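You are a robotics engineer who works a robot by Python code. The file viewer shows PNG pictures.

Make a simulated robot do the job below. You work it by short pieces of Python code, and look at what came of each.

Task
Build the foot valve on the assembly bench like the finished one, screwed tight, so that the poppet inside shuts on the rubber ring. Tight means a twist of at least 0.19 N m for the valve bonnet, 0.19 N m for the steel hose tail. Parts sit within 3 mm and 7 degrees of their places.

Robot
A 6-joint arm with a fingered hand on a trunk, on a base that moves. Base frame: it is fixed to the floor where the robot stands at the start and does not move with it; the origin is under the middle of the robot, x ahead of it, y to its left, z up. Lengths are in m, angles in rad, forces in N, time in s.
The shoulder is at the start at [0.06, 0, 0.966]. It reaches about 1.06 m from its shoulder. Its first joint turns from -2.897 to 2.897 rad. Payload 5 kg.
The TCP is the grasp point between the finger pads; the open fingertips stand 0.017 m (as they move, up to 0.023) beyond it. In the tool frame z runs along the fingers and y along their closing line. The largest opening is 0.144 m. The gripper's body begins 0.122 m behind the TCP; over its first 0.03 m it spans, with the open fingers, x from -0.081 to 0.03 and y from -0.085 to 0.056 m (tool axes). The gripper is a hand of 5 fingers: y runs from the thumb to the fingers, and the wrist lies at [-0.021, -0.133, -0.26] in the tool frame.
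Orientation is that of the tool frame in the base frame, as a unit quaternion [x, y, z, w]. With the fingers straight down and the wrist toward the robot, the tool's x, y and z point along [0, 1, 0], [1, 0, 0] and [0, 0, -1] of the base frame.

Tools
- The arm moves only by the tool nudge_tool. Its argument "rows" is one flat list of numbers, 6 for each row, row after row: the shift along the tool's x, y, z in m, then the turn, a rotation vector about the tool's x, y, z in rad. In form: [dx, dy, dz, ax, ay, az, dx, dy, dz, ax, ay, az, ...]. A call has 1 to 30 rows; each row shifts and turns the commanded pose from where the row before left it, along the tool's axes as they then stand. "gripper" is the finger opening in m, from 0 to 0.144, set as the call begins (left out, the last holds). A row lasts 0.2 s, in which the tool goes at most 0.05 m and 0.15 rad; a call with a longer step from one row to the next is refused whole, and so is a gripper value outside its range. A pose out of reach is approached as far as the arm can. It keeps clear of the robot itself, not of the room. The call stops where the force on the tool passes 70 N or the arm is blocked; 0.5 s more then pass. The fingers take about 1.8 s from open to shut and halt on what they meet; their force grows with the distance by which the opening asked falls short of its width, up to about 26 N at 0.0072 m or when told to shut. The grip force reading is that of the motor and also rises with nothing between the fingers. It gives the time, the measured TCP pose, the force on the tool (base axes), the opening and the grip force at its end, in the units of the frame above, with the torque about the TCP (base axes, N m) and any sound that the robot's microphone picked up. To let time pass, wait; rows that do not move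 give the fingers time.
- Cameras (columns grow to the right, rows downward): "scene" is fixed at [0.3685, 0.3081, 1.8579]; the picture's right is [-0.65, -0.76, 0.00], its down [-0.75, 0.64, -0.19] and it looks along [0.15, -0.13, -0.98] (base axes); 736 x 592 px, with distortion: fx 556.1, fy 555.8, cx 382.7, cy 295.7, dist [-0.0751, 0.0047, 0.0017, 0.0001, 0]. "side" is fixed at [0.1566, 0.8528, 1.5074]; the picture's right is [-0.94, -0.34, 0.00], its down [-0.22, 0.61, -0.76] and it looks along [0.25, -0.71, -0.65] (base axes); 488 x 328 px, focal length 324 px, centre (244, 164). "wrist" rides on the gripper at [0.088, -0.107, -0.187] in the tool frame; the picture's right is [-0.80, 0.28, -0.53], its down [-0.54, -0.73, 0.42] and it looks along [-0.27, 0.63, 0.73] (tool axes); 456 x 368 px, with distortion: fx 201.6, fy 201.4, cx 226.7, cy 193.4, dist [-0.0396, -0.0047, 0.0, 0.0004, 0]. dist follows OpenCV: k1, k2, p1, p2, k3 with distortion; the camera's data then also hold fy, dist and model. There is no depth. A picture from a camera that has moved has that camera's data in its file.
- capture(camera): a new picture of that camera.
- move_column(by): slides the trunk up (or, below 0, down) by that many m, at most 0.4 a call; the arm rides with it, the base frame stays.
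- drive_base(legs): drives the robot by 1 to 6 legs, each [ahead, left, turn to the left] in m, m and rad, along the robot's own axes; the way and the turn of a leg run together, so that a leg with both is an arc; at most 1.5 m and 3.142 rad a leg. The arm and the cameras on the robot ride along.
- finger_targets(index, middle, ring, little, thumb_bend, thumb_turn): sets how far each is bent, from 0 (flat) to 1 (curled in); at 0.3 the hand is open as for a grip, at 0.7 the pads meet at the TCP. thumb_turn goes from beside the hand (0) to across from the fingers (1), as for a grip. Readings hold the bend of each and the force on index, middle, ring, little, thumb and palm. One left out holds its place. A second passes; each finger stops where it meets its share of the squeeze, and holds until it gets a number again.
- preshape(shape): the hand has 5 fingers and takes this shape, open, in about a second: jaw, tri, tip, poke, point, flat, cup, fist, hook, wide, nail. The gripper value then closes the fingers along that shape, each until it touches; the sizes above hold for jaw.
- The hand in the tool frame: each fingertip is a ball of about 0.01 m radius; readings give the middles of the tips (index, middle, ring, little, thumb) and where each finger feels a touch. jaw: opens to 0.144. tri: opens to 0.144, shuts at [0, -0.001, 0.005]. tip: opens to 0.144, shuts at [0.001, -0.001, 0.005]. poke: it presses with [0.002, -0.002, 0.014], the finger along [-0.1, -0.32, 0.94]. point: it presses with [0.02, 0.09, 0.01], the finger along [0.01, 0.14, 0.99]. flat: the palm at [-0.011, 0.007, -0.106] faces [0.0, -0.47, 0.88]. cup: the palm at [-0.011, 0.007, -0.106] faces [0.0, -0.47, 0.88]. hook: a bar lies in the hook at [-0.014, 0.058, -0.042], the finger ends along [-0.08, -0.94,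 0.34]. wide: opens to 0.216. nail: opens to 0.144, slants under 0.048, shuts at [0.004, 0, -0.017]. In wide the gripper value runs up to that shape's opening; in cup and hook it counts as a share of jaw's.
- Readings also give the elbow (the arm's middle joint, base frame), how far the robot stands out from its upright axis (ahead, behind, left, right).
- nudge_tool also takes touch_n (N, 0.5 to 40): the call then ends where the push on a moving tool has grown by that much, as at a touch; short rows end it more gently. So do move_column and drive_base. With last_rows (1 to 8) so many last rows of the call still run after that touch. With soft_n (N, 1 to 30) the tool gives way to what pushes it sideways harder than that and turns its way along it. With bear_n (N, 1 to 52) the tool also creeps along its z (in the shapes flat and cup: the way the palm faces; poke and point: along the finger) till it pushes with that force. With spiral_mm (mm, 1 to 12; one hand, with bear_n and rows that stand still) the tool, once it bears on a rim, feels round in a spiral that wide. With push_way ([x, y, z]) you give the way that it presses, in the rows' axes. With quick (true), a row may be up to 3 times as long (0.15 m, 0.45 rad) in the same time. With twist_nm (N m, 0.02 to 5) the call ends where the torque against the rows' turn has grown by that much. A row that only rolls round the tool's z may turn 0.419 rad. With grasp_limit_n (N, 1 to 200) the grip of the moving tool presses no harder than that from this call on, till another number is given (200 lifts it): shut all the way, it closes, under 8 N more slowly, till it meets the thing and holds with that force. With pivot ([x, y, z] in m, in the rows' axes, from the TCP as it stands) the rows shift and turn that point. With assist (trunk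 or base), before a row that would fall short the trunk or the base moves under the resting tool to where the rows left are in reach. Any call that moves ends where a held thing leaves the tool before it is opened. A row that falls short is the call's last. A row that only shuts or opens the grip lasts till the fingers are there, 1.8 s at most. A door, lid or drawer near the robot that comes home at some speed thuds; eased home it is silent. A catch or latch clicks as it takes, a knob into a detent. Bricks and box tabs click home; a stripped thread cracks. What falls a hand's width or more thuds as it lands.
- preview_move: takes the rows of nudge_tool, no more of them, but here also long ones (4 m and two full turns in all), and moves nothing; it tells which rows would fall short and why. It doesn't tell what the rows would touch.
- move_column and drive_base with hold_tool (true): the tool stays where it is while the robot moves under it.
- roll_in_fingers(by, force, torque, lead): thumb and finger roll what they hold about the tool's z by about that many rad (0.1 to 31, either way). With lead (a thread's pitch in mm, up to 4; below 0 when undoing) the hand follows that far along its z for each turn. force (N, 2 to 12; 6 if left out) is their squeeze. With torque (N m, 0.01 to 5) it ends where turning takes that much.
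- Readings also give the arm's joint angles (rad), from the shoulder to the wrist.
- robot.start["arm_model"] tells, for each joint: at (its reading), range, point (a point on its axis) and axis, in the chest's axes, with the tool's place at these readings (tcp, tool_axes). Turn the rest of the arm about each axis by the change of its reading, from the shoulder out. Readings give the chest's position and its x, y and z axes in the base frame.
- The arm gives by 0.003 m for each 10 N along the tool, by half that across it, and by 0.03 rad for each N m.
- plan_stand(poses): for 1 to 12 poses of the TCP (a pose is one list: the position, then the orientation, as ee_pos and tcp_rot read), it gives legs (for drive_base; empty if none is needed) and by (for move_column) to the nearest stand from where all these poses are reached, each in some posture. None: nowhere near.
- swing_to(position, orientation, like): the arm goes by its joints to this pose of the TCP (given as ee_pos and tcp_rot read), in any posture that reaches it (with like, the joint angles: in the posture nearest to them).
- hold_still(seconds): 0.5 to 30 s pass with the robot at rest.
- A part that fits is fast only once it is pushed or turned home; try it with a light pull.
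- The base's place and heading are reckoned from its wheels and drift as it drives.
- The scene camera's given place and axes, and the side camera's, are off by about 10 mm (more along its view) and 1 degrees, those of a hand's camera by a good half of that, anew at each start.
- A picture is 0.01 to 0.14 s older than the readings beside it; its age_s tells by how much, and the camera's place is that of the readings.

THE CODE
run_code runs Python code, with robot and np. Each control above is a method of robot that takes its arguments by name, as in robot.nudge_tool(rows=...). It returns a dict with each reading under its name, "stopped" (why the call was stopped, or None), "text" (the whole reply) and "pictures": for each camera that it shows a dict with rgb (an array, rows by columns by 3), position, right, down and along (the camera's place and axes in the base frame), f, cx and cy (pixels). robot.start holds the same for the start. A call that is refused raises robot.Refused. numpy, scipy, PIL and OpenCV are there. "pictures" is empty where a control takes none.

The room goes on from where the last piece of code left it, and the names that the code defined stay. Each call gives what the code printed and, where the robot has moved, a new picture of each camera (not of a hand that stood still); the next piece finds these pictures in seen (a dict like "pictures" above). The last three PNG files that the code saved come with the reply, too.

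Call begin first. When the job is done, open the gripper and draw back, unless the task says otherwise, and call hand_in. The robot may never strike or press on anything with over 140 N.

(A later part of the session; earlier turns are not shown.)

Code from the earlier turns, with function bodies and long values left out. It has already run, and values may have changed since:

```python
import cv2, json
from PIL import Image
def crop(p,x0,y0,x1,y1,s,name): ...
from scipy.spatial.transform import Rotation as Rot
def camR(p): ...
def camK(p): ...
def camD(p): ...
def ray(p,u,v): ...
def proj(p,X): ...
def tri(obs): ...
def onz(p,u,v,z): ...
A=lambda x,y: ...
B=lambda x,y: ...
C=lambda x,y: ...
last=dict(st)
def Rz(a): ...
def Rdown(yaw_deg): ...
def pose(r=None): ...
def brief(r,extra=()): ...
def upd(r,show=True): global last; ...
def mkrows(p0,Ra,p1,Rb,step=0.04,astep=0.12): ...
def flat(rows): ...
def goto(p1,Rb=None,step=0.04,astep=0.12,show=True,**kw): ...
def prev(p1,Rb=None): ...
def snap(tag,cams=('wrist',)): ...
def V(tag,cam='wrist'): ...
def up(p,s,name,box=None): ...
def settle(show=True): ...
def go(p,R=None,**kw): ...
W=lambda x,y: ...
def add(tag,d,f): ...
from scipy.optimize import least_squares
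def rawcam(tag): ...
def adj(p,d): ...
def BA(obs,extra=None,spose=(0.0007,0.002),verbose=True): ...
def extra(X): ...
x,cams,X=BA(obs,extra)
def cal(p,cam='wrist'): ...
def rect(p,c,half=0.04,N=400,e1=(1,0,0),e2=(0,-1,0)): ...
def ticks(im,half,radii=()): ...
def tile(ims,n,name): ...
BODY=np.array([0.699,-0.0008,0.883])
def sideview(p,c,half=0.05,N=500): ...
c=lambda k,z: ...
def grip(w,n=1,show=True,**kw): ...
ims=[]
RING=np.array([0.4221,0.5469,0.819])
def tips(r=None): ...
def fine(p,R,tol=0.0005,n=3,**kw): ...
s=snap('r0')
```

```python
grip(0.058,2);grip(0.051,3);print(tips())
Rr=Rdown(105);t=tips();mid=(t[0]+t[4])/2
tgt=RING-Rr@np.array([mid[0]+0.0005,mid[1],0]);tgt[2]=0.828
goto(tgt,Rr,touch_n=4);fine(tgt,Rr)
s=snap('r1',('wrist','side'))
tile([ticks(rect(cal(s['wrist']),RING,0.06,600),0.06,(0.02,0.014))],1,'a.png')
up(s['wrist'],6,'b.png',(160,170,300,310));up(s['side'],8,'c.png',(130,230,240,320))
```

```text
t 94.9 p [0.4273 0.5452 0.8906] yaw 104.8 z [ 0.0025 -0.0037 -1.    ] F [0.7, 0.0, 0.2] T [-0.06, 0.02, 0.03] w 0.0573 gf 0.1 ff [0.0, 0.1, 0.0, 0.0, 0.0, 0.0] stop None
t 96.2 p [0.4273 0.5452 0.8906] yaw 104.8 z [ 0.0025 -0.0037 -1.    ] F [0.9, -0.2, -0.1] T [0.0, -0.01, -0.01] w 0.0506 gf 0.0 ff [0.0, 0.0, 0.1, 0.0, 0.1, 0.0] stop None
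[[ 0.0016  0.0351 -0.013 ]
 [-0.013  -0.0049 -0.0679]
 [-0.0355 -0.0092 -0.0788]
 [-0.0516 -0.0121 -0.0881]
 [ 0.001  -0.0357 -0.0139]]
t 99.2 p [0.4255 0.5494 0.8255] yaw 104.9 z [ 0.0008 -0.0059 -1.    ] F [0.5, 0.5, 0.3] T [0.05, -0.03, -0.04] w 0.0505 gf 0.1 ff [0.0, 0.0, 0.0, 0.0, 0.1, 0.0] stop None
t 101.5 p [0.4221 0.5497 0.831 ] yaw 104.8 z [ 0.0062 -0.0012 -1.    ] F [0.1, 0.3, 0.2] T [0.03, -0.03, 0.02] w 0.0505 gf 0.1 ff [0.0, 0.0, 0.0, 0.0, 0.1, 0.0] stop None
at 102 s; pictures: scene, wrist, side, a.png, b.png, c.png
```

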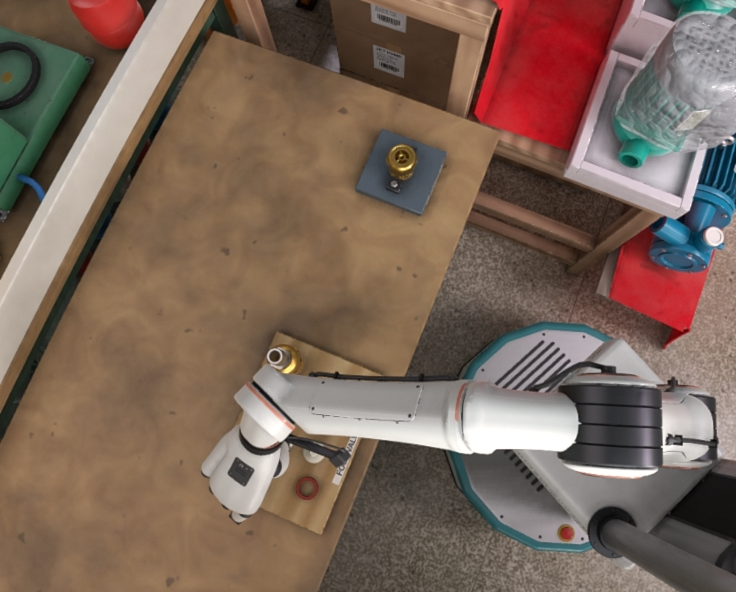

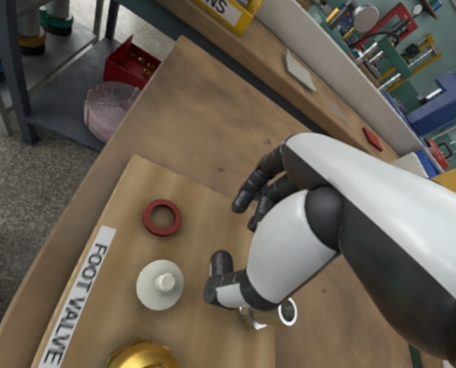

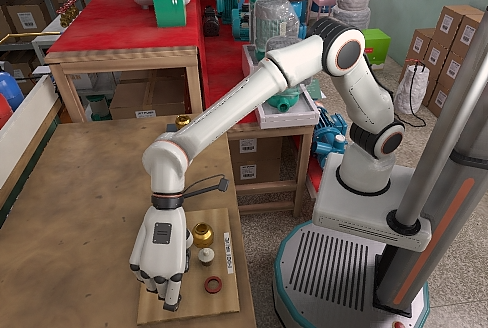

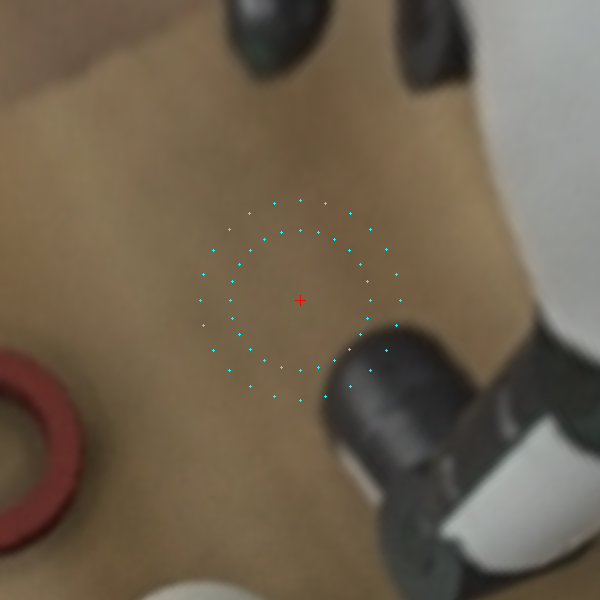

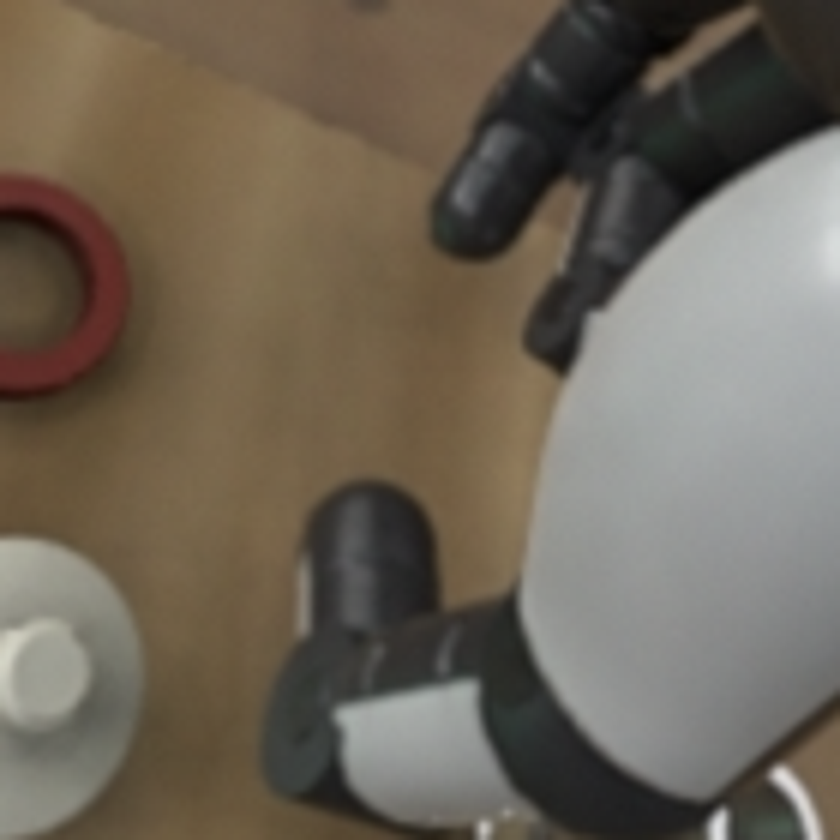

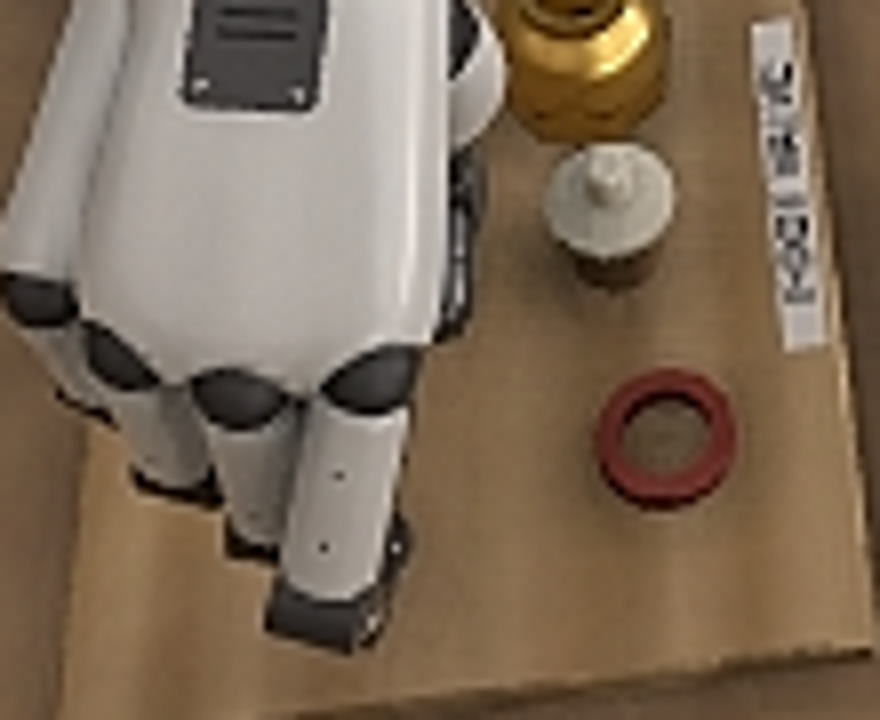

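```python
def redfit(p,c0,half=0.035):
    N=350;im=rect(p,c0,half,N).astype(float);m=(im[...,0]-1.0*im[...,1])/(im.sum(2)+30)
    mask=(m>0.15).astype('u1');n,lab,stt,cen=cv2.connectedComponentsWithStats(mask);k=1+np.argmax(stt[1:,4])
    cs,_=cv2.findContours((lab==k).astype('u1'),cv2.RETR_EXTERNAL,cv2.CHAIN_APPROX_NONE);(a,b),ax,an=cv2.fitEllipse(cs[0]);s=2*half/N
    return np.array(c0)+[(a+.5-N/2)*s,-(b+.5-N/2)*s,0],np.array(ax)*s
c0=onz(cal(V('r1')),162,217,0.816);print(c0)
print(redfit(cal(V('r1')),c0),redfit(cal(seen['scene'],'scene'),c0),redfit(cal(seen['side'],'side'),c0))
def step(d,rv=(0,0,0),n=1,hold=3,show=False,**kw):
    q,Q=pose();row=list(Q.T@np.array(d,float)/n)+list(Q.T@np.array(rv,float)/n)
    return upd(robot.nudge_tool(rows=flat([row]*n+[[0]*6]*hold),**kw),show)
step([0,0,0.025],n=3,show=True)
p0=pose()[0];cum=np.zeros(3)
for d in [[0.001,0,0]]*4+[[-0.001,0,0]]*5+[[0,0.001,0]]*3+[[0,-0.001,0]]*4+[[0,0,-0.002]]*3:
    step(d);cum+=d;w=cal(robot.capture(camera='wrist')['pictures']['wrist'])
    print(cum*1e3,(pose()[0]-p0)*1e3,pose()[1][:2,2],(redfit(w,c0)[0]-c0)[:2]*1e3,last['joint angles'],last['chest position'])
```

```text
[0.3587 0.5174 0.816 ]
(array([0.3588, 0.5179, 0.816 ]), array([0.0407, 0.0418])) (array([0.3583, 0.5175, 0.816 ]), array([0.0408, 0.0416])) (array([0.3584, 0.5159, 0.816 ]), array([0.0411, 0.0438]))
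t 102.8 p [0.4217 0.5487 0.8543] yaw 104.8 z [ 0.0062 -0.0012 -1.    ] F [-0.1, 0.2, 0.5] T [0.01, 0.0, 0.02] w 0.0505 gf 0.1 ff [0.0, 0.1, 0.1, 0.1, 0.1, 0.1] stop None
[1. 0. 0.] [-1.   1.1  0.5] [ 0.0062 -0.0012] [-0.8798 -0.5985] [-0.798, 0.506, 0.0, 1.504, 0.435, 1.052, -1.712] [-0.0001, 0.0007, 0.9655]
[2. 0. 0.] [1.9 0.5 0.9] [ 0.0062 -0.0012] [-0.862  -0.1131] [-0.796, 0.508, 0.0, 1.503, 0.435, 1.052, -1.714] [-0.0001, 0.0007, 0.9655]
[3. 0. 0.] [1.8 0.5 1. ] [ 0.0062 -0.0012] [-0.8444 -0.1113] [-0.796, 0.508, 0.0, 1.503, 0.435, 1.052, -1.714] [-0.0001, 0.0007, 0.9655]
[4. 0. 0.] [3.2 1.8 1.9] [ 0.0062 -0.0012] [-0.3819  1.3924] [-0.794, 0.513, 0.0, 1.496, 0.431, 1.058, -1.714] [-0.0001, 0.0007, 0.9655]
[3. 0. 0.] [3.1 1.9 1.9] [ 0.0062 -0.0012] [-0.4265  1.3754] [-0.794, 0.513, 0.0, 1.496, 0.431, 1.058, -1.714] [-0.0001, 0.0007, 0.9655]
[2. 0. 0.] [1.7 1.2 0.5] [ 0.0062 -0.0012] [-1.4769 -0.2602] [-0.796, 0.51, 0.0, 1.503, 0.435, 1.052, -1.712] [-0.0001, 0.0007, 0.9655]
[1. 0. 0.] [-0.1 -0.4  1.9] [ 0.0062 -0.0012] [-1.3162  1.4139] [-0.798, 0.503, 0.0, 1.51, 0.435, 1.051, -1.712] [-0.0002, 0.0007, 0.9655]
[0. 0. 0.] [-1.2  1.2 -0.1] [ 0.0062 -0.0012] [-1.1534  0.4536] [-0.799, 0.503, 0.0, 1.508, 0.435, 1.049, -1.71] [-0.0002, 0.0007, 0.9655]
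[-1.  0.  0.] [-3.3  1.   1. ] [ 0.0062 -0.0012] [-1.377   1.0042] [-0.799, 0.501, 0.0, 1.513, 0.436, 1.047, -1.71] [-0.0002, 0.0007, 0.9655]
[-1.  1.  0.] [-2.   1.7  0.2] [ 0.0062 -0.0012] [-0.7664  1.3447] [-0.799, 0.504, 0.0, 1.508, 0.435, 1.049, -1.709] [-0.0002, 0.0007, 0.9655]
[-1.  2.  0.] [-2.   2.7 -0.5] [ 0.0062 -0.0012] [0.0012 0.8664] [-0.801, 0.508, 0.0, 1.503, 0.435, 1.049, -1.707] [-0.0002, 0.0007, 0.9655]
[-1.  3.  0.] [-1.5  5.1  1.1] [ 0.0062 -0.0012] [-0.2672 -0.192 ] [-0.803, 0.508, 0.0, 1.503, 0.435, 1.047, -1.705] [-0.0002, 0.0007, 0.9655]
[-1.  2.  0.] [-2.   3.8 -0.1] [ 0.0062 -0.0012] [-0.1958  1.3755] [-0.803, 0.506, 0.0, 1.508, 0.438, 1.044, -1.707] [-0.0002, 0.0007, 0.9655]
[-1.  1.  0.] [-3.2  1.7  0.2] [ 0.0062 -0.0012] [-0.881   1.4799] [-0.801, 0.503, 0.0, 1.51, 0.436, 1.045, -1.709] [-0.0002, 0.0007, 0.9655]
[-1.  0.  0.] [-1.1  1.   1.2] [ 0.0062 -0.0012] [-0.8436  1.1305] [-0.799, 0.503, 0.0, 1.508, 0.435, 1.049, -1.709] [-0.0002, 0.0007, 0.9655]
[-1. -1.  0.] [-2.7  0.9  0. ] [ 0.0062 -0.0012] [-1.0794  1.731 ] [-0.799, 0.501, 0.0, 1.511, 0.436, 1.049, -1.71] [-0.0002, 0.0007, 0.9655]
[-1. -1. -2.] [-3.2  1.4 -2. ] [ 0.0062 -0.0012] [-0.1346 -0.0537] [-0.799, 0.504, 0.0, 1.513, 0.44, 1.044, -1.712] [-0.0002, 0.0007, 0.9655]
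[-1. -1. -4.] [-3.1  0.3 -3.9] [ 0.0062 -0.0012] [0.3446 0.6975] [-0.799, 0.503, 0.0, 1.52, 0.443, 1.038, -1.716] [-0.0002, 0.0007, 0.9655]
[-1. -1. -6.] [-2.3  0.7 -5.7] [ 0.0062 -0.0012] [-0.9831 -0.099 ] [-0.801, 0.506, 0.0, 1.522, 0.449, 1.035, -1.716] [-0.0002, 0.0007, 0.9655]
at 120 s; pictures: scene, wrist, side
```

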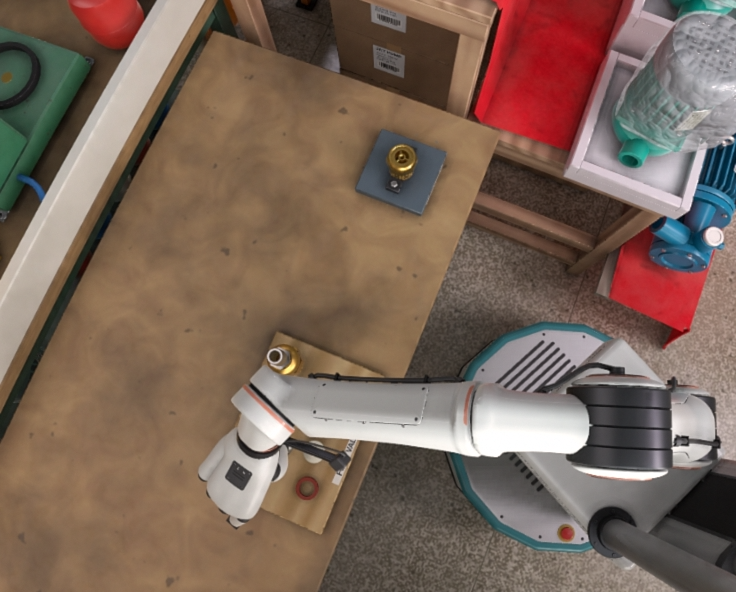

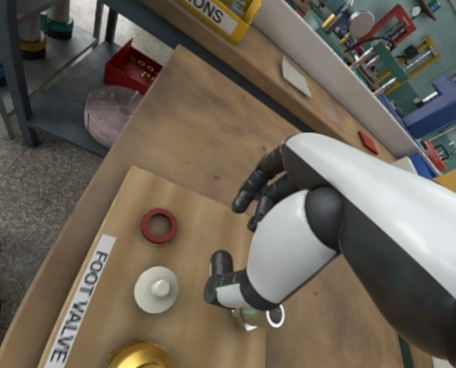

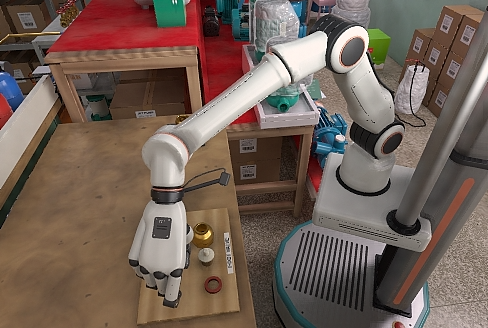

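```python
CMD=[pose()[0]*0.5+0.5*(p0+cum+np.array([-0.0011,0.0014,0.0006])),pose()[1]]
def run(rows,show=True,gain=0.3,**kw):
    r=upd(robot.nudge_tool(rows=flat(rows),**kw),False)
    p,R=CMD
    for row in rows: p=p+R@np.array(row[:3],float);R=R@Rot.from_rotvec(np.array(row[3:],float)).as_matrix()
    q,Q=pose()
    if r['stopped'] or 'bear_n' in kw or 'soft_n' in kw or np.linalg.norm(q-p)>0.008: p,R=q,Q
    elif np.linalg.norm(r['contact_force'])<2.5 and np.any(np.array(rows)!=0):
        p=p+gain*(q-p);R=R@Rot.from_rotvec(gain*Rot.from_matrix(R.T@Q).as_rotvec()).as_matrix()
    CMD[:]=[p,R]
    if show or r['stopped']: brief(r)
    if 'sound' in r: print('SOUND',r['sound'])
    return r
def mv(p,R=None,stp=0.03,astep=0.1,hold=3,show=True,check=True,**kw):
    if R is None: R=CMD[1]
    rows=mkrows(CMD[0],CMD[1],np.array(p,float),R,stp,astep)+[[0]*6]*hold
    for i in range(0,len(rows),30):
        r=run(rows[i:i+30],show and i+30>=len(rows),**kw)
        if r['stopped']: break
    if check and (r['stopped'] or np.linalg.norm(r['contact_force'])>6): brief(r);raise RuntimeError('contact or stop')
    return r
def dmv(d,**kw): return mv(CMD[0]+np.array(d,float),**kw)
def wpic(): return cal(robot.capture(camera='wrist')['pictures']['wrist'])
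def spic(c): return cal(robot.capture(camera=c)['pictures'][c],c)
def totool(Xw): q,Q=pose();return Q.T@(np.array(Xw)-q)
RING=np.array([0.3583,0.5176,0.816])
dmv([0,0,0.09])
Rr=Rdown(36)
mv([0.358,0.518,0.94],Rr)
t=tips();mid=(t[0]+t[4])/2;print(t[0],t[4])
tgt=RING-Rr@np.array([mid[0]+0.0005,mid[1],0]);tgt[2]=0.86
mv(tgt,Rr)
w=wpic();c,ax=redfit(w,RING);print(c,ax,totool(c))
```

```text
t 121.2 p [0.4221 0.5477 0.939 ] yaw 104.8 z [ 0.0062 -0.0012 -1.    ] F [-1.2, 0.1, 0.0] T [0.0, -0.01, 0.01] w 0.0505 gf 0.0 ff [0.0, 0.1, 0.0, 0.0, 0.1, 0.0] stop None
t 124.5 p [0.356  0.5176 0.9389] yaw 36.0 z [ 0.0036  0.0071 -1.    ] F [0.5, 0.1, -0.6] T [0.03, 0.02, 0.0] w 0.0505 gf 0.0 ff [0.1, 0.0, 0.0, 0.0, 0.0, 0.0] stop None
[ 0.0014  0.036  -0.0129] [ 0.0023 -0.0359 -0.0138]
t 125.8 p [0.3578 0.5174 0.8592] yaw 36.1 z [-0.0036 -0.0027 -1.    ] F [-0.2, 0.1, 0.1] T [-0.02, -0.01, 0.02] w 0.0505 gf 0.0 ff [0.0, 0.0, 0.0, 0.0, 0.0, 0.0] stop None
[0.3585 0.5168 0.816 ] [0.0356 0.042 ] [-0.0009  0.0004  0.0432]
at 126 s; pictures: scene, wrist, side
```

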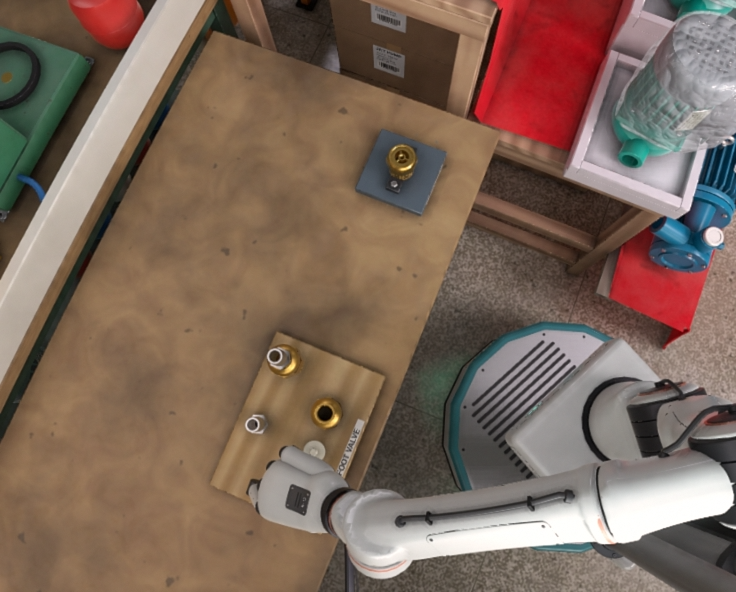

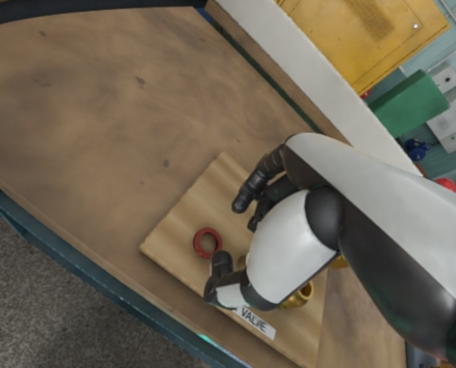

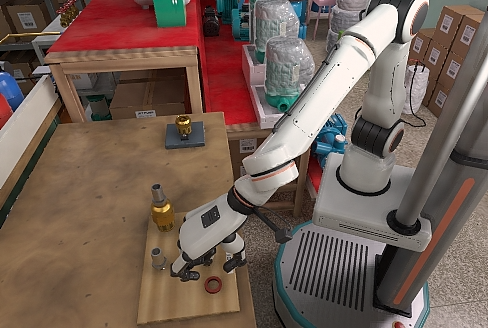

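```python
def toolview(w,zt,half=0.05,N=600,radii=(),c=(0,0),showtips=True):
    # picture on the plane tool-z = zt; right = tool x, up = tool y
    q,Q=pose();im=rect(w,q+Q@np.array([c[0],c[1],zt]),half,N,Q[:,0],-Q[:,1]);im=ticks(im,half,radii);s=N/2/half
    if showtips:
        for t in tips()[[0,1,4]]:
            if abs(t[2]-zt)<0.04: cv2.circle(im,(int(N/2+(t[0]-c[0])*s),int(N/2-(t[1]-c[1])*s)),int(0.0095*s),(0,255,0),1)
    return im
tgt[2]=0.826
mv(tgt,Rr,stp=0.008,touch_n=4)
w=wpic();c,ax=redfit(w,RING);print(c,ax,totool(c),tips()[[0,4]])
tile([toolview(w,totool(RING)[2]-0.003,radii=(0.02,0.014))],1,'a.png')
up(spic('side'),8,'c.png',(160,230,270,320))
```

```text
t 127.9 p [0.3609 0.5136 0.8251] yaw 36.1 z [-0.0036 -0.0027 -1.    ] F [-0.2, -0.5, 0.0] T [0.02, -0.02, 0.02] w 0.0505 gf 0.1 ff [0.0, 0.1, 0.0, 0.1, 0.0, 0.0] stop None
[0.3598 0.5166 0.816 ] [0.0394 0.0439] [0.0031 0.0009 0.0091] [[ 0.0014  0.036  -0.0129]
 [ 0.0023 -0.0359 -0.0138]]
at 128 s; pictures: scene, wrist, side, a.png, c.png
```

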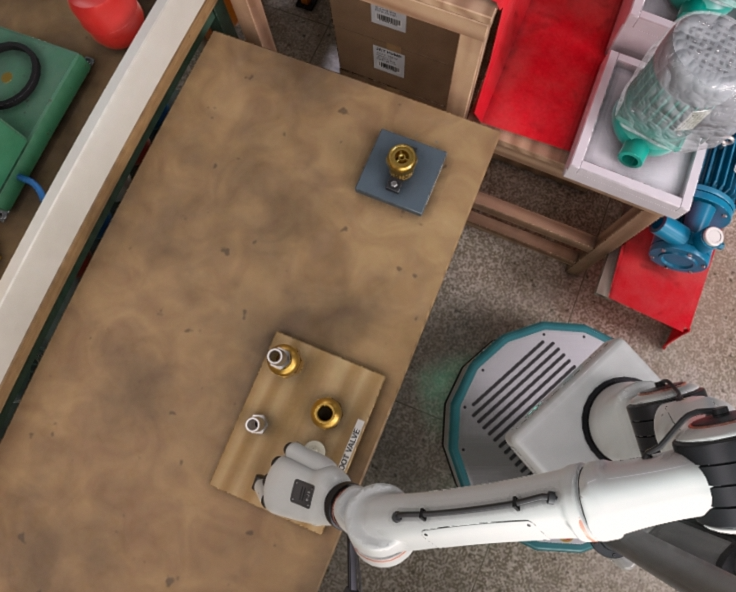

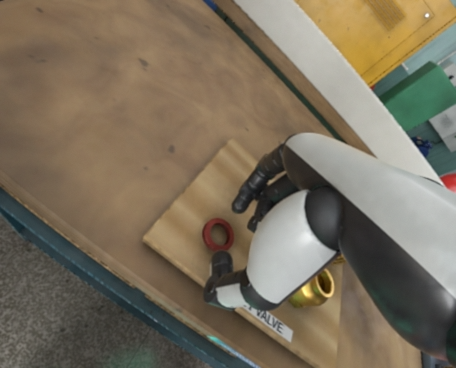

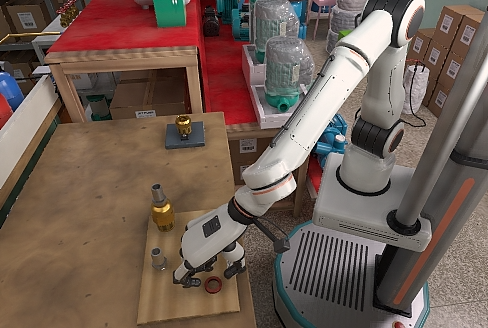

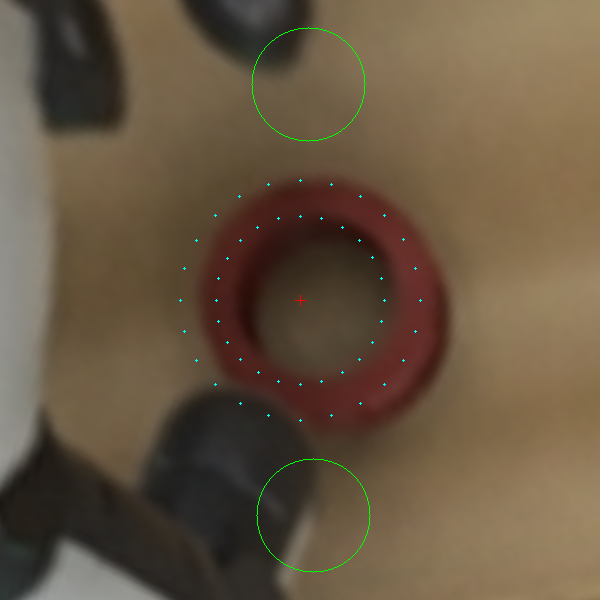

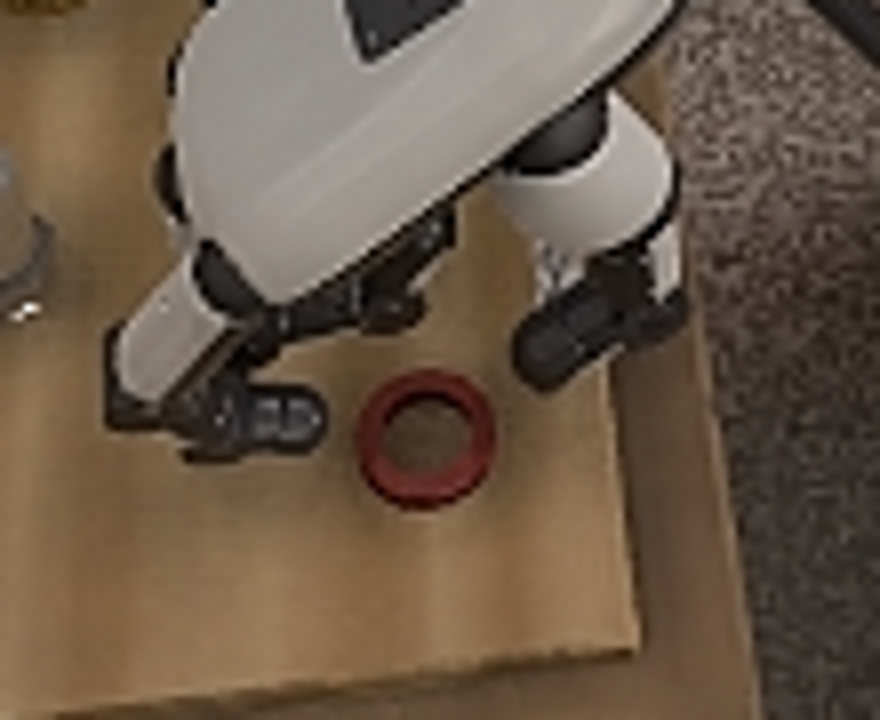

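```python
dmv(Rr@np.array([0.001,0,0]))
r=run([[0,0,0.002,0,0,0]]*12,touch_n=2.5)
print(r['text'])
w=wpic();tile([toolview(w,totool(RING)[2]-0.003,radii=(0.02,0.014))],1,'a.png')
```

```text
t 128.8 p [0.359  0.5153 0.8262] yaw 36.1 z [-0.0036 -0.0027 -1.    ] F [-0.1, 0.1, -0.3] T [0.04, -0.01, 0.0] w 0.0505 gf 0.1 ff [0.0, 0.0, 0.0, 0.0, 0.1, 0.1] stop None
t 131.5 p [0.358  0.5163 0.8103] yaw 35.9 z [ 0.  0. -1.] F [-0.9, 1.2, 0.8] T [0.02, -0.03, 0.0] w 0.0505 gf 0.1 ff [0.7, 0.0, 0.0, 0.0, 0.0, 0.0] stop stopped in row 11: the force on the tool changed by as much as was asked; the commanded pose now lies on the row's line, as far along as the tool got
clock: 131.5
ee_pos: [0.358, 0.5163, 0.8103]
tcp_rot: [0.455, 0.891, 0.0, 0.0]
contact_force: [-0.9, 1.2, 0.8]
wrist_torque: [0.02, -0.03, 0.0]
grip_width: 0.0505
gripper_force: 0.1
shape: nail
bend: [0.64, 0.93, 0.95, 0.96, 0.47, 1.0]
finger forces: [0.7, 0.0, 0.0, 0.0, 0.0, 0.0]
fingertips: [[0.0014, 0.036, -0.0129], [-0.013, -0.0049, -0.0679], [-0.0354, -0.0101, -0.0775], [-0.0524, -0.0116, -0.0874], [0.0012, -0.0363, -0.0152]]
touch: [[0.0058, 0.032, -0.0029], -, -, -, -]
joint angles: [-1.119, 0.243, 0.0, 2.011, -0.895, 0.48, 1.012]
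elbow: [0.1145, 0.11, 1.3009]
joints allow a turn about the tool's z of: [3.491, -0.175]
trunk travel left (down, up): [-0.375, 0.215]
robot x, y, heading: [0.0001, 0.0013, 0.007]
stands out: [0.437, 0.319, 0.579, 0.319]
chest position: [-0.0007, 0.0005, 0.9654]
chest axes: [[1.0, 0.0, -0.0003], [0.0, 1.0, -0.0016], [0.0003, 0.0016, 1.0]]
stops so far: 1, the hardest at 74 N
stopped in row 11: the force on the tool changed by as much as was asked; the commanded pose now lies on the row's line, as far along as the tool got
at 131 s; pictures: scene, wrist, side, a.png
```

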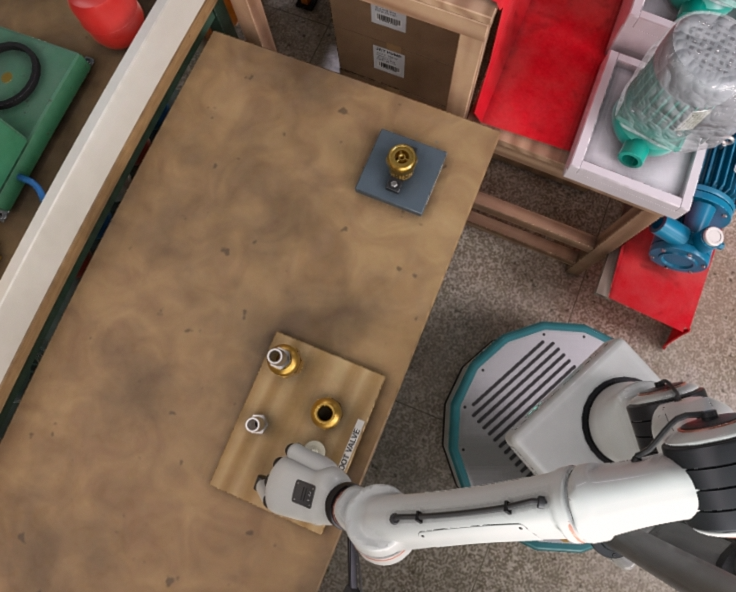

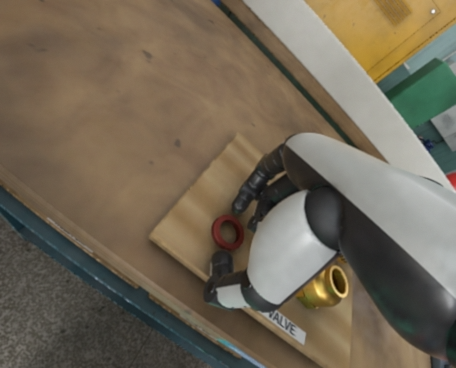

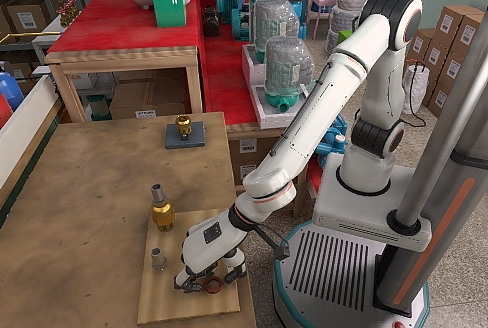

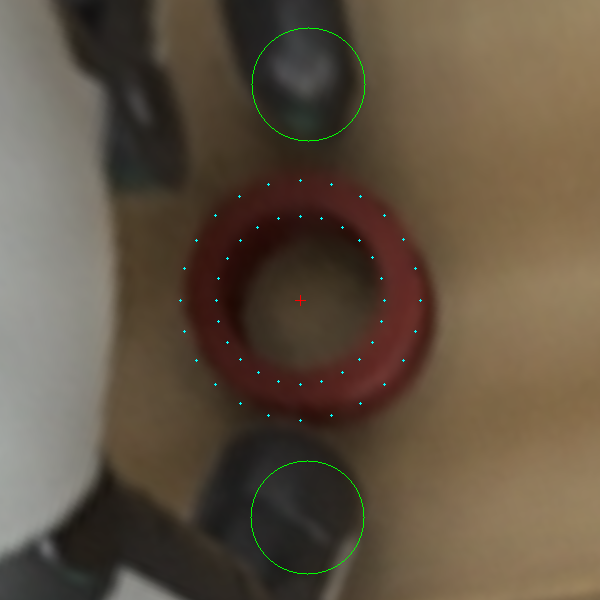

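```python
r=run([[0]*6]*3,gripper=0.0,grasp_limit_n=5,bear_n=3)
print(tips()[[0,4]],r.get('touch'))
w=wpic();i1=toolview(w,totool(RING)[2]-0.003,radii=(0.02,0.014))
if r['grip_width']>0.03:
    r=run([[0,0,-0.008,0,0,0]]*2+[[0]*6]*3)
    print(tips()[[0,4]],r.get('touch'))
w=wpic();tile([i1,toolview(w,-0.011,radii=(0.02,0.014))],2,'a.png')
up(spic('side'),8,'c.png',(160,230,270,320))
```

```text
t 133.6 p [0.3582 0.5162 0.8098] yaw 35.9 z [ 0.  0. -1.] F [1.3, -0.8, 3.4] T [0.03, -0.02, -0.04] w 0.0314 gf 4.6 ff [5.2, 0.1, 0.1, 0.1, 4.6, 0.0] stop None
[[ 0.0047  0.0239 -0.0159]
 [ 0.0029 -0.03   -0.0176]] [[0.0019, 0.0182, -0.0092], None, None, None, [-0.0011, -0.022, -0.0069]]
t 135.3 p [0.3589 0.515  0.8246] yaw 36.0 z [-0.0045 -0.0044 -1.    ] F [0.2, 0.1, 1.0] T [-0.05, 0.02, 0.0] w 0.0306 gf 4.6 ff [3.8, 0.0, 0.0, 0.0, 3.8, 0.0] stop None
[[ 0.0047  0.0239 -0.0159]
 [ 0.0029 -0.03   -0.0176]] [[0.0024, 0.0187, -0.0082], None, None, None, [-0.0004, -0.0221, -0.0066]]
at 135 s; pictures: scene, wrist, side, a.png, c.png
```

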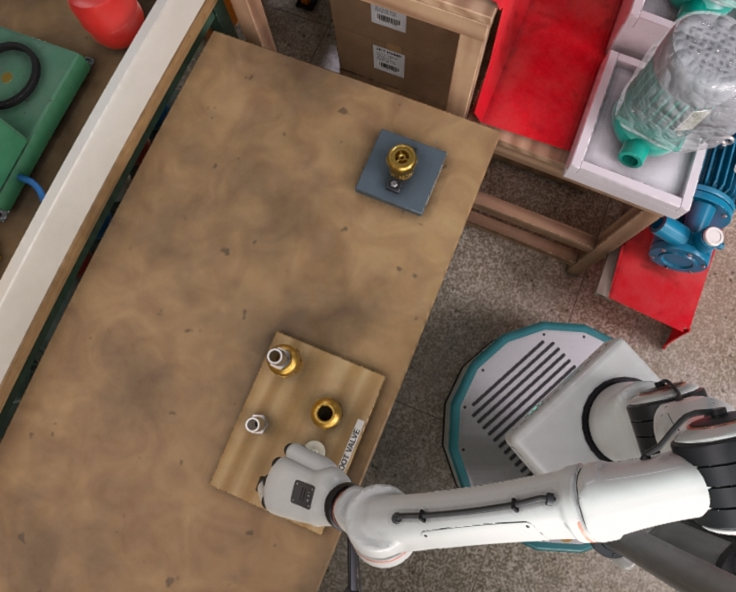

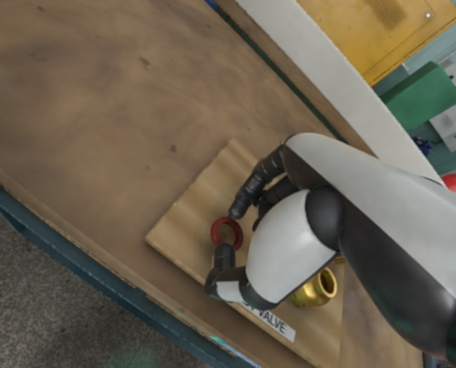

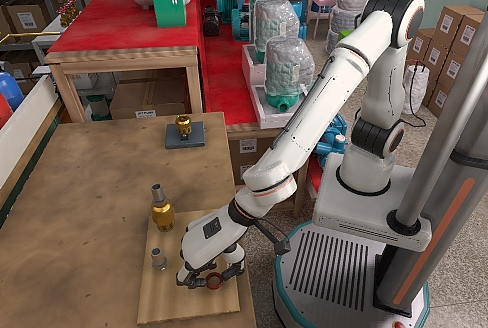

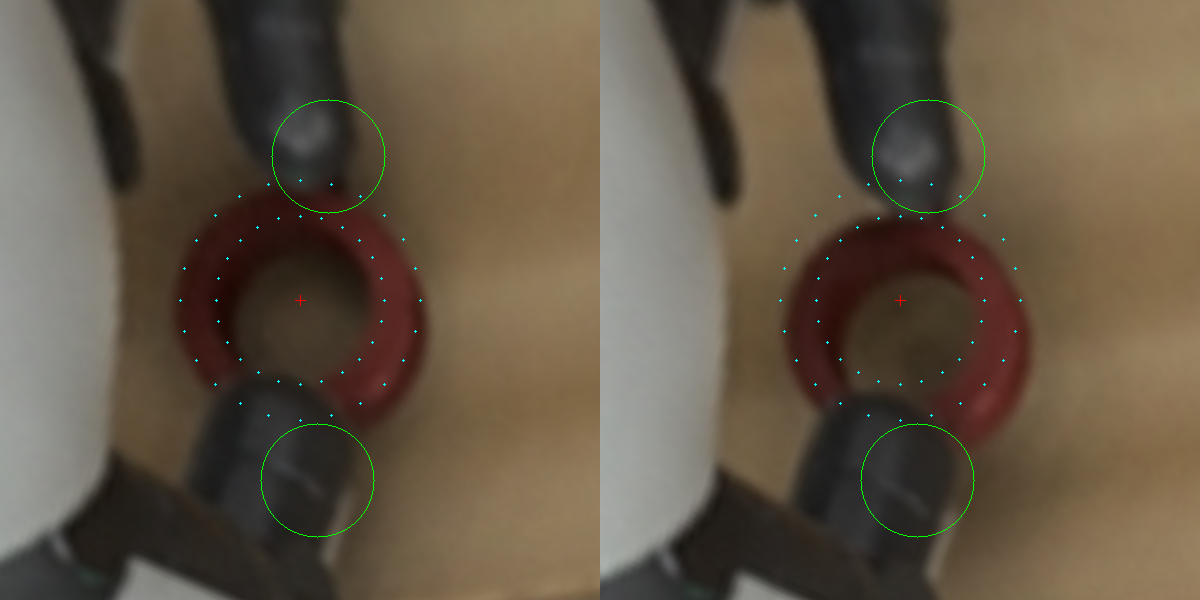

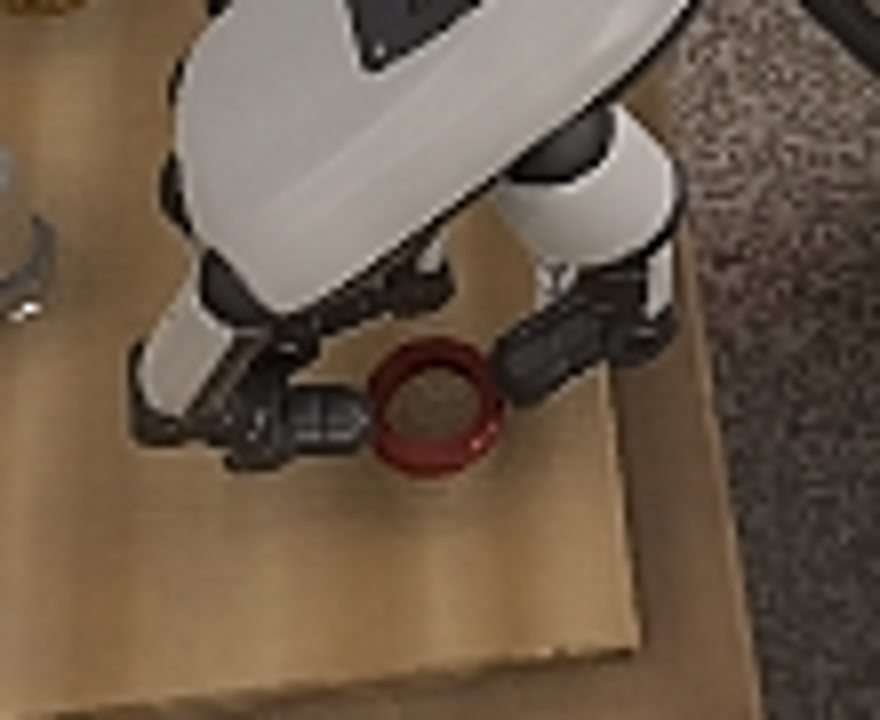

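```python
from scipy.optimize import minimize
def pixrays(p,box,ss=3):
    x0,y0,x1,y1=box;u=(np.arange((x1-x0)*ss)+.5)/ss-.5+x0;v=(np.arange((y1-y0)*ss)+.5)/ss-.5+y0
    U,Vv=np.meshgrid(u,v);n=cv2.undistortPoints(np.stack([U,Vv],-1).reshape(-1,1,2),camK(p),camD(p))[:,0]
    d=np.c_[n,np.ones(len(n))]@camR(p).T;return np.array(p['position']),d,U.shape
def ringmask(o,d,shape,c,ax,ro=0.020,ri=0.014,th=0.0055,soft=0.0004):
    ax=ax/np.linalg.norm(ax);dn=d@ax;best=np.full(len(d),-1.)
    for h in np.linspace(-th/2,th/2,5):
        t=((c+h*ax-o)@ax)/dn;r=np.linalg.norm(o+d*t[:,None]-c-h*ax,axis=1);best=np.maximum(best,np.minimum(ro-r,r-ri))
    return (1/(1+np.exp(-np.clip(best/soft,-30,30)))).reshape(shape)
def redprep(p,c,ss=3):
    u,v=proj(p,c)[0];R_=int(0.03*p['f']/((c-p['position'])@p['along'])*1.25)+2;box=(int(u)-R_,int(v)-R_,int(u)+R_,int(v)+R_)
    im=np.array(Image.fromarray(p['rgb']).crop(box).resize((2*R_*ss,2*R_*ss),Image.BICUBIC)).astype(float)
    hsv=cv2.cvtColor(im.astype('u1'),cv2.COLOR_RGB2HSV).astype(float)
    m=(im[...,0]-2*im[...,1]+im[...,2])/(im[...,0]+10)
    m=np.clip((m-0.05)/0.35,0,1)
    wgt=cv2.erode((hsv[...,1]>60).astype('u1'),np.ones((5,5)))
    return dict(rays=pixrays(p,box,ss),m=m,w=wgt,im=im)
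def ringfit(ps,c0,ax0=(0,0),fixz=None,name='a.png',th=0.0055):
    pr=[redprep(p,c0) for p in ps]
    def res(v):
        c=c0+v[:3]*1e-3;ax=np.array([v[3]*.01,v[4]*.01,1])
        r=[((ringmask(*q['rays'],c,ax,th=th)-q['m'])*q['w']).ravel() for q in pr]
        if fixz is not None: r.append([(c[2]-fixz)*1e5])
        return np.concatenate(r)
    s=least_squares(res,np.r_[0,0,0,np.array(ax0)*100],diff_step=None,x_scale=1.0,max_nfev=40)
    v=s.x;c=c0+v[:3]*1e-3;ax=np.array([v[3]*.01,v[4]*.01,1]);ax/=np.linalg.norm(ax);ims=[]
    for q in pr:
        mk=cv2.resize(ringmask(*q['rays'],c,ax,th=th),(500,500))>0.5;im=cv2.resize(q['im'].astype('u1'),(500,500),interpolation=cv2.INTER_CUBIC)
        cs,_=cv2.findContours(mk.astype('u1'),cv2.RETR_LIST,cv2.CHAIN_APPROX_NONE);cv2.drawContours(im,cs,-1,(0,255,255),1);ims.append(im)
    tile(ims,len(ims),name);return c,ax,s.cost
print('flat check',ringfit([cal(V('r1')),cal(V('r1','side'),'side')],RING,name='b.png'))
q,Q=pose();c,ax,cost=ringfit([wpic(),spic('side')],q+Q@np.array([0,-0.003,-0.007]));print(totool(c),Q.T@ax,cost)
```

```text
flat check (array([0.3587, 0.5172, 0.8172]), array([0.0286, 0.0744, 0.9968]), np.float64(134.03097819359868))
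[-0.0014 -0.0029 -0.0043] [-0.0867  0.0249 -0.9959] 135.91666273430616
at 135 s; pictures: b.png, a.png
```

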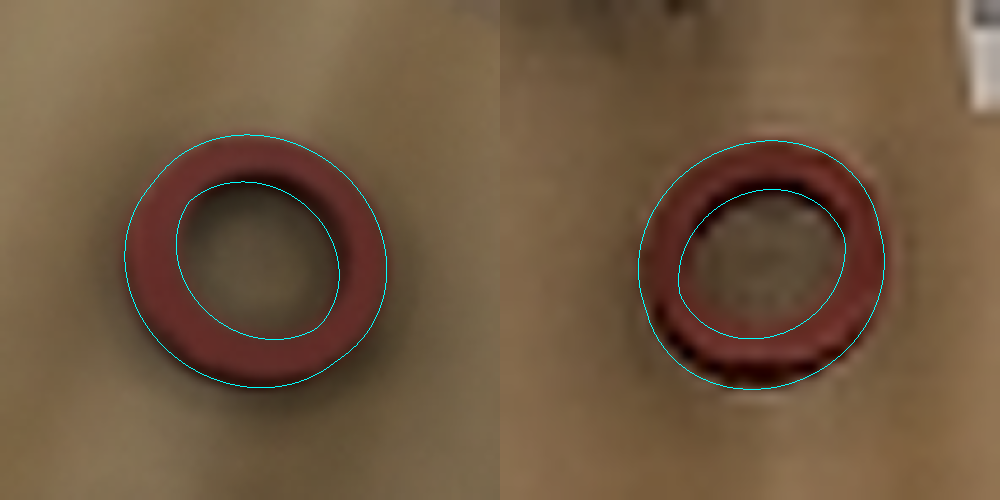

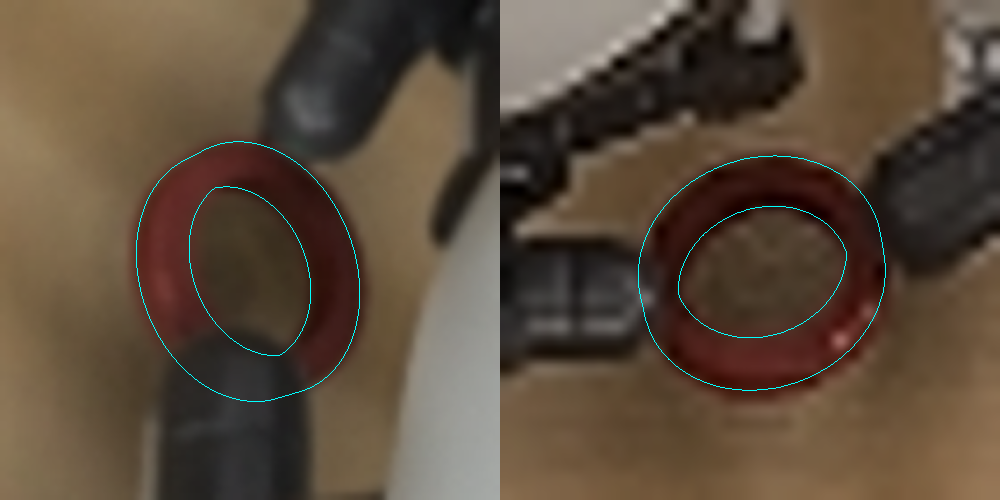

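```python
dmv([0,0,0.17],stp=0.02)
mv([0.46,0.25,1.0],Rdown(30),stp=0.025)
Rb=Rdown(30)
mv([0.699,0.0,0.98],Rb,stp=0.025)
ringT=np.array([-0.001,-0.003,-0.005])
tgt=np.r_[BODY[:2],0.912]-Rb@ringT
mv(tgt,Rb,stp=0.015)
print(tips()[[0,4]],last.get('touch'))
w=wpic();q,Q=pose()
tile([toolview(w,ringT[2]-0.0028,radii=(0.02,0.014),c=ringT[:2]),toolview(w,totool(BODY)[2],radii=(0.013,0.021),c=totool(BODY)[:2])],2,'a.png');print(totool(BODY))
up(spic('side'),10,'c.png',(145,85,225,155))
```

```text
t 137.8 p [0.3602 0.5132 0.9935] yaw 36.0 z [-0.0045 -0.0044 -1.    ] F [0.1, 0.2, 0.7] T [-0.02, -0.01, 0.0] w 0.0306 gf 5.2 ff [3.8, 0.0, 0.1, 0.0, 3.8, 0.0] stop None
t 140.9 p [0.4597 0.2477 1.0009] yaw 30.5 z [ 0.001   0.0017 -1.    ] F [-0.4, -0.3, -0.3] T [0.03, 0.0, -0.01] w 0.0306 gf 5.0 ff [3.7, 0.1, 0.1, 0.1, 3.7, 0.0] stop None
t 145.1 p [0.6993 0.0005 0.9805] yaw 29.9 z [ 0.001   0.0017 -1.    ] F [0.1, -0.4, 0.5] T [0.01, 0.0, 0.0] w 0.0306 gf 4.8 ff [4.5, 0.0, 0.1, 0.1, 4.5, 0.0] stop None
t 146.7 p [0.7003 0.001  0.9077] yaw 29.9 z [ 0.001   0.0017 -1.    ] F [0.5, 0.1, 0.1] T [-0.02, -0.03, 0.01] w 0.0306 gf 5.4 ff [4.5, 0.0, 0.0, 0.1, 4.5, 0.0] stop None
[[ 0.0033  0.0238 -0.0157]
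 [ 0.0028 -0.0287 -0.0174]] [[0.0019, 0.018, -0.0072], None, None, None, [-0.0001, -0.0219, -0.0068]]
[-0.0009 -0.0021  0.0247]
at 147 s; pictures: scene, wrist, side, a.png, c.png
```

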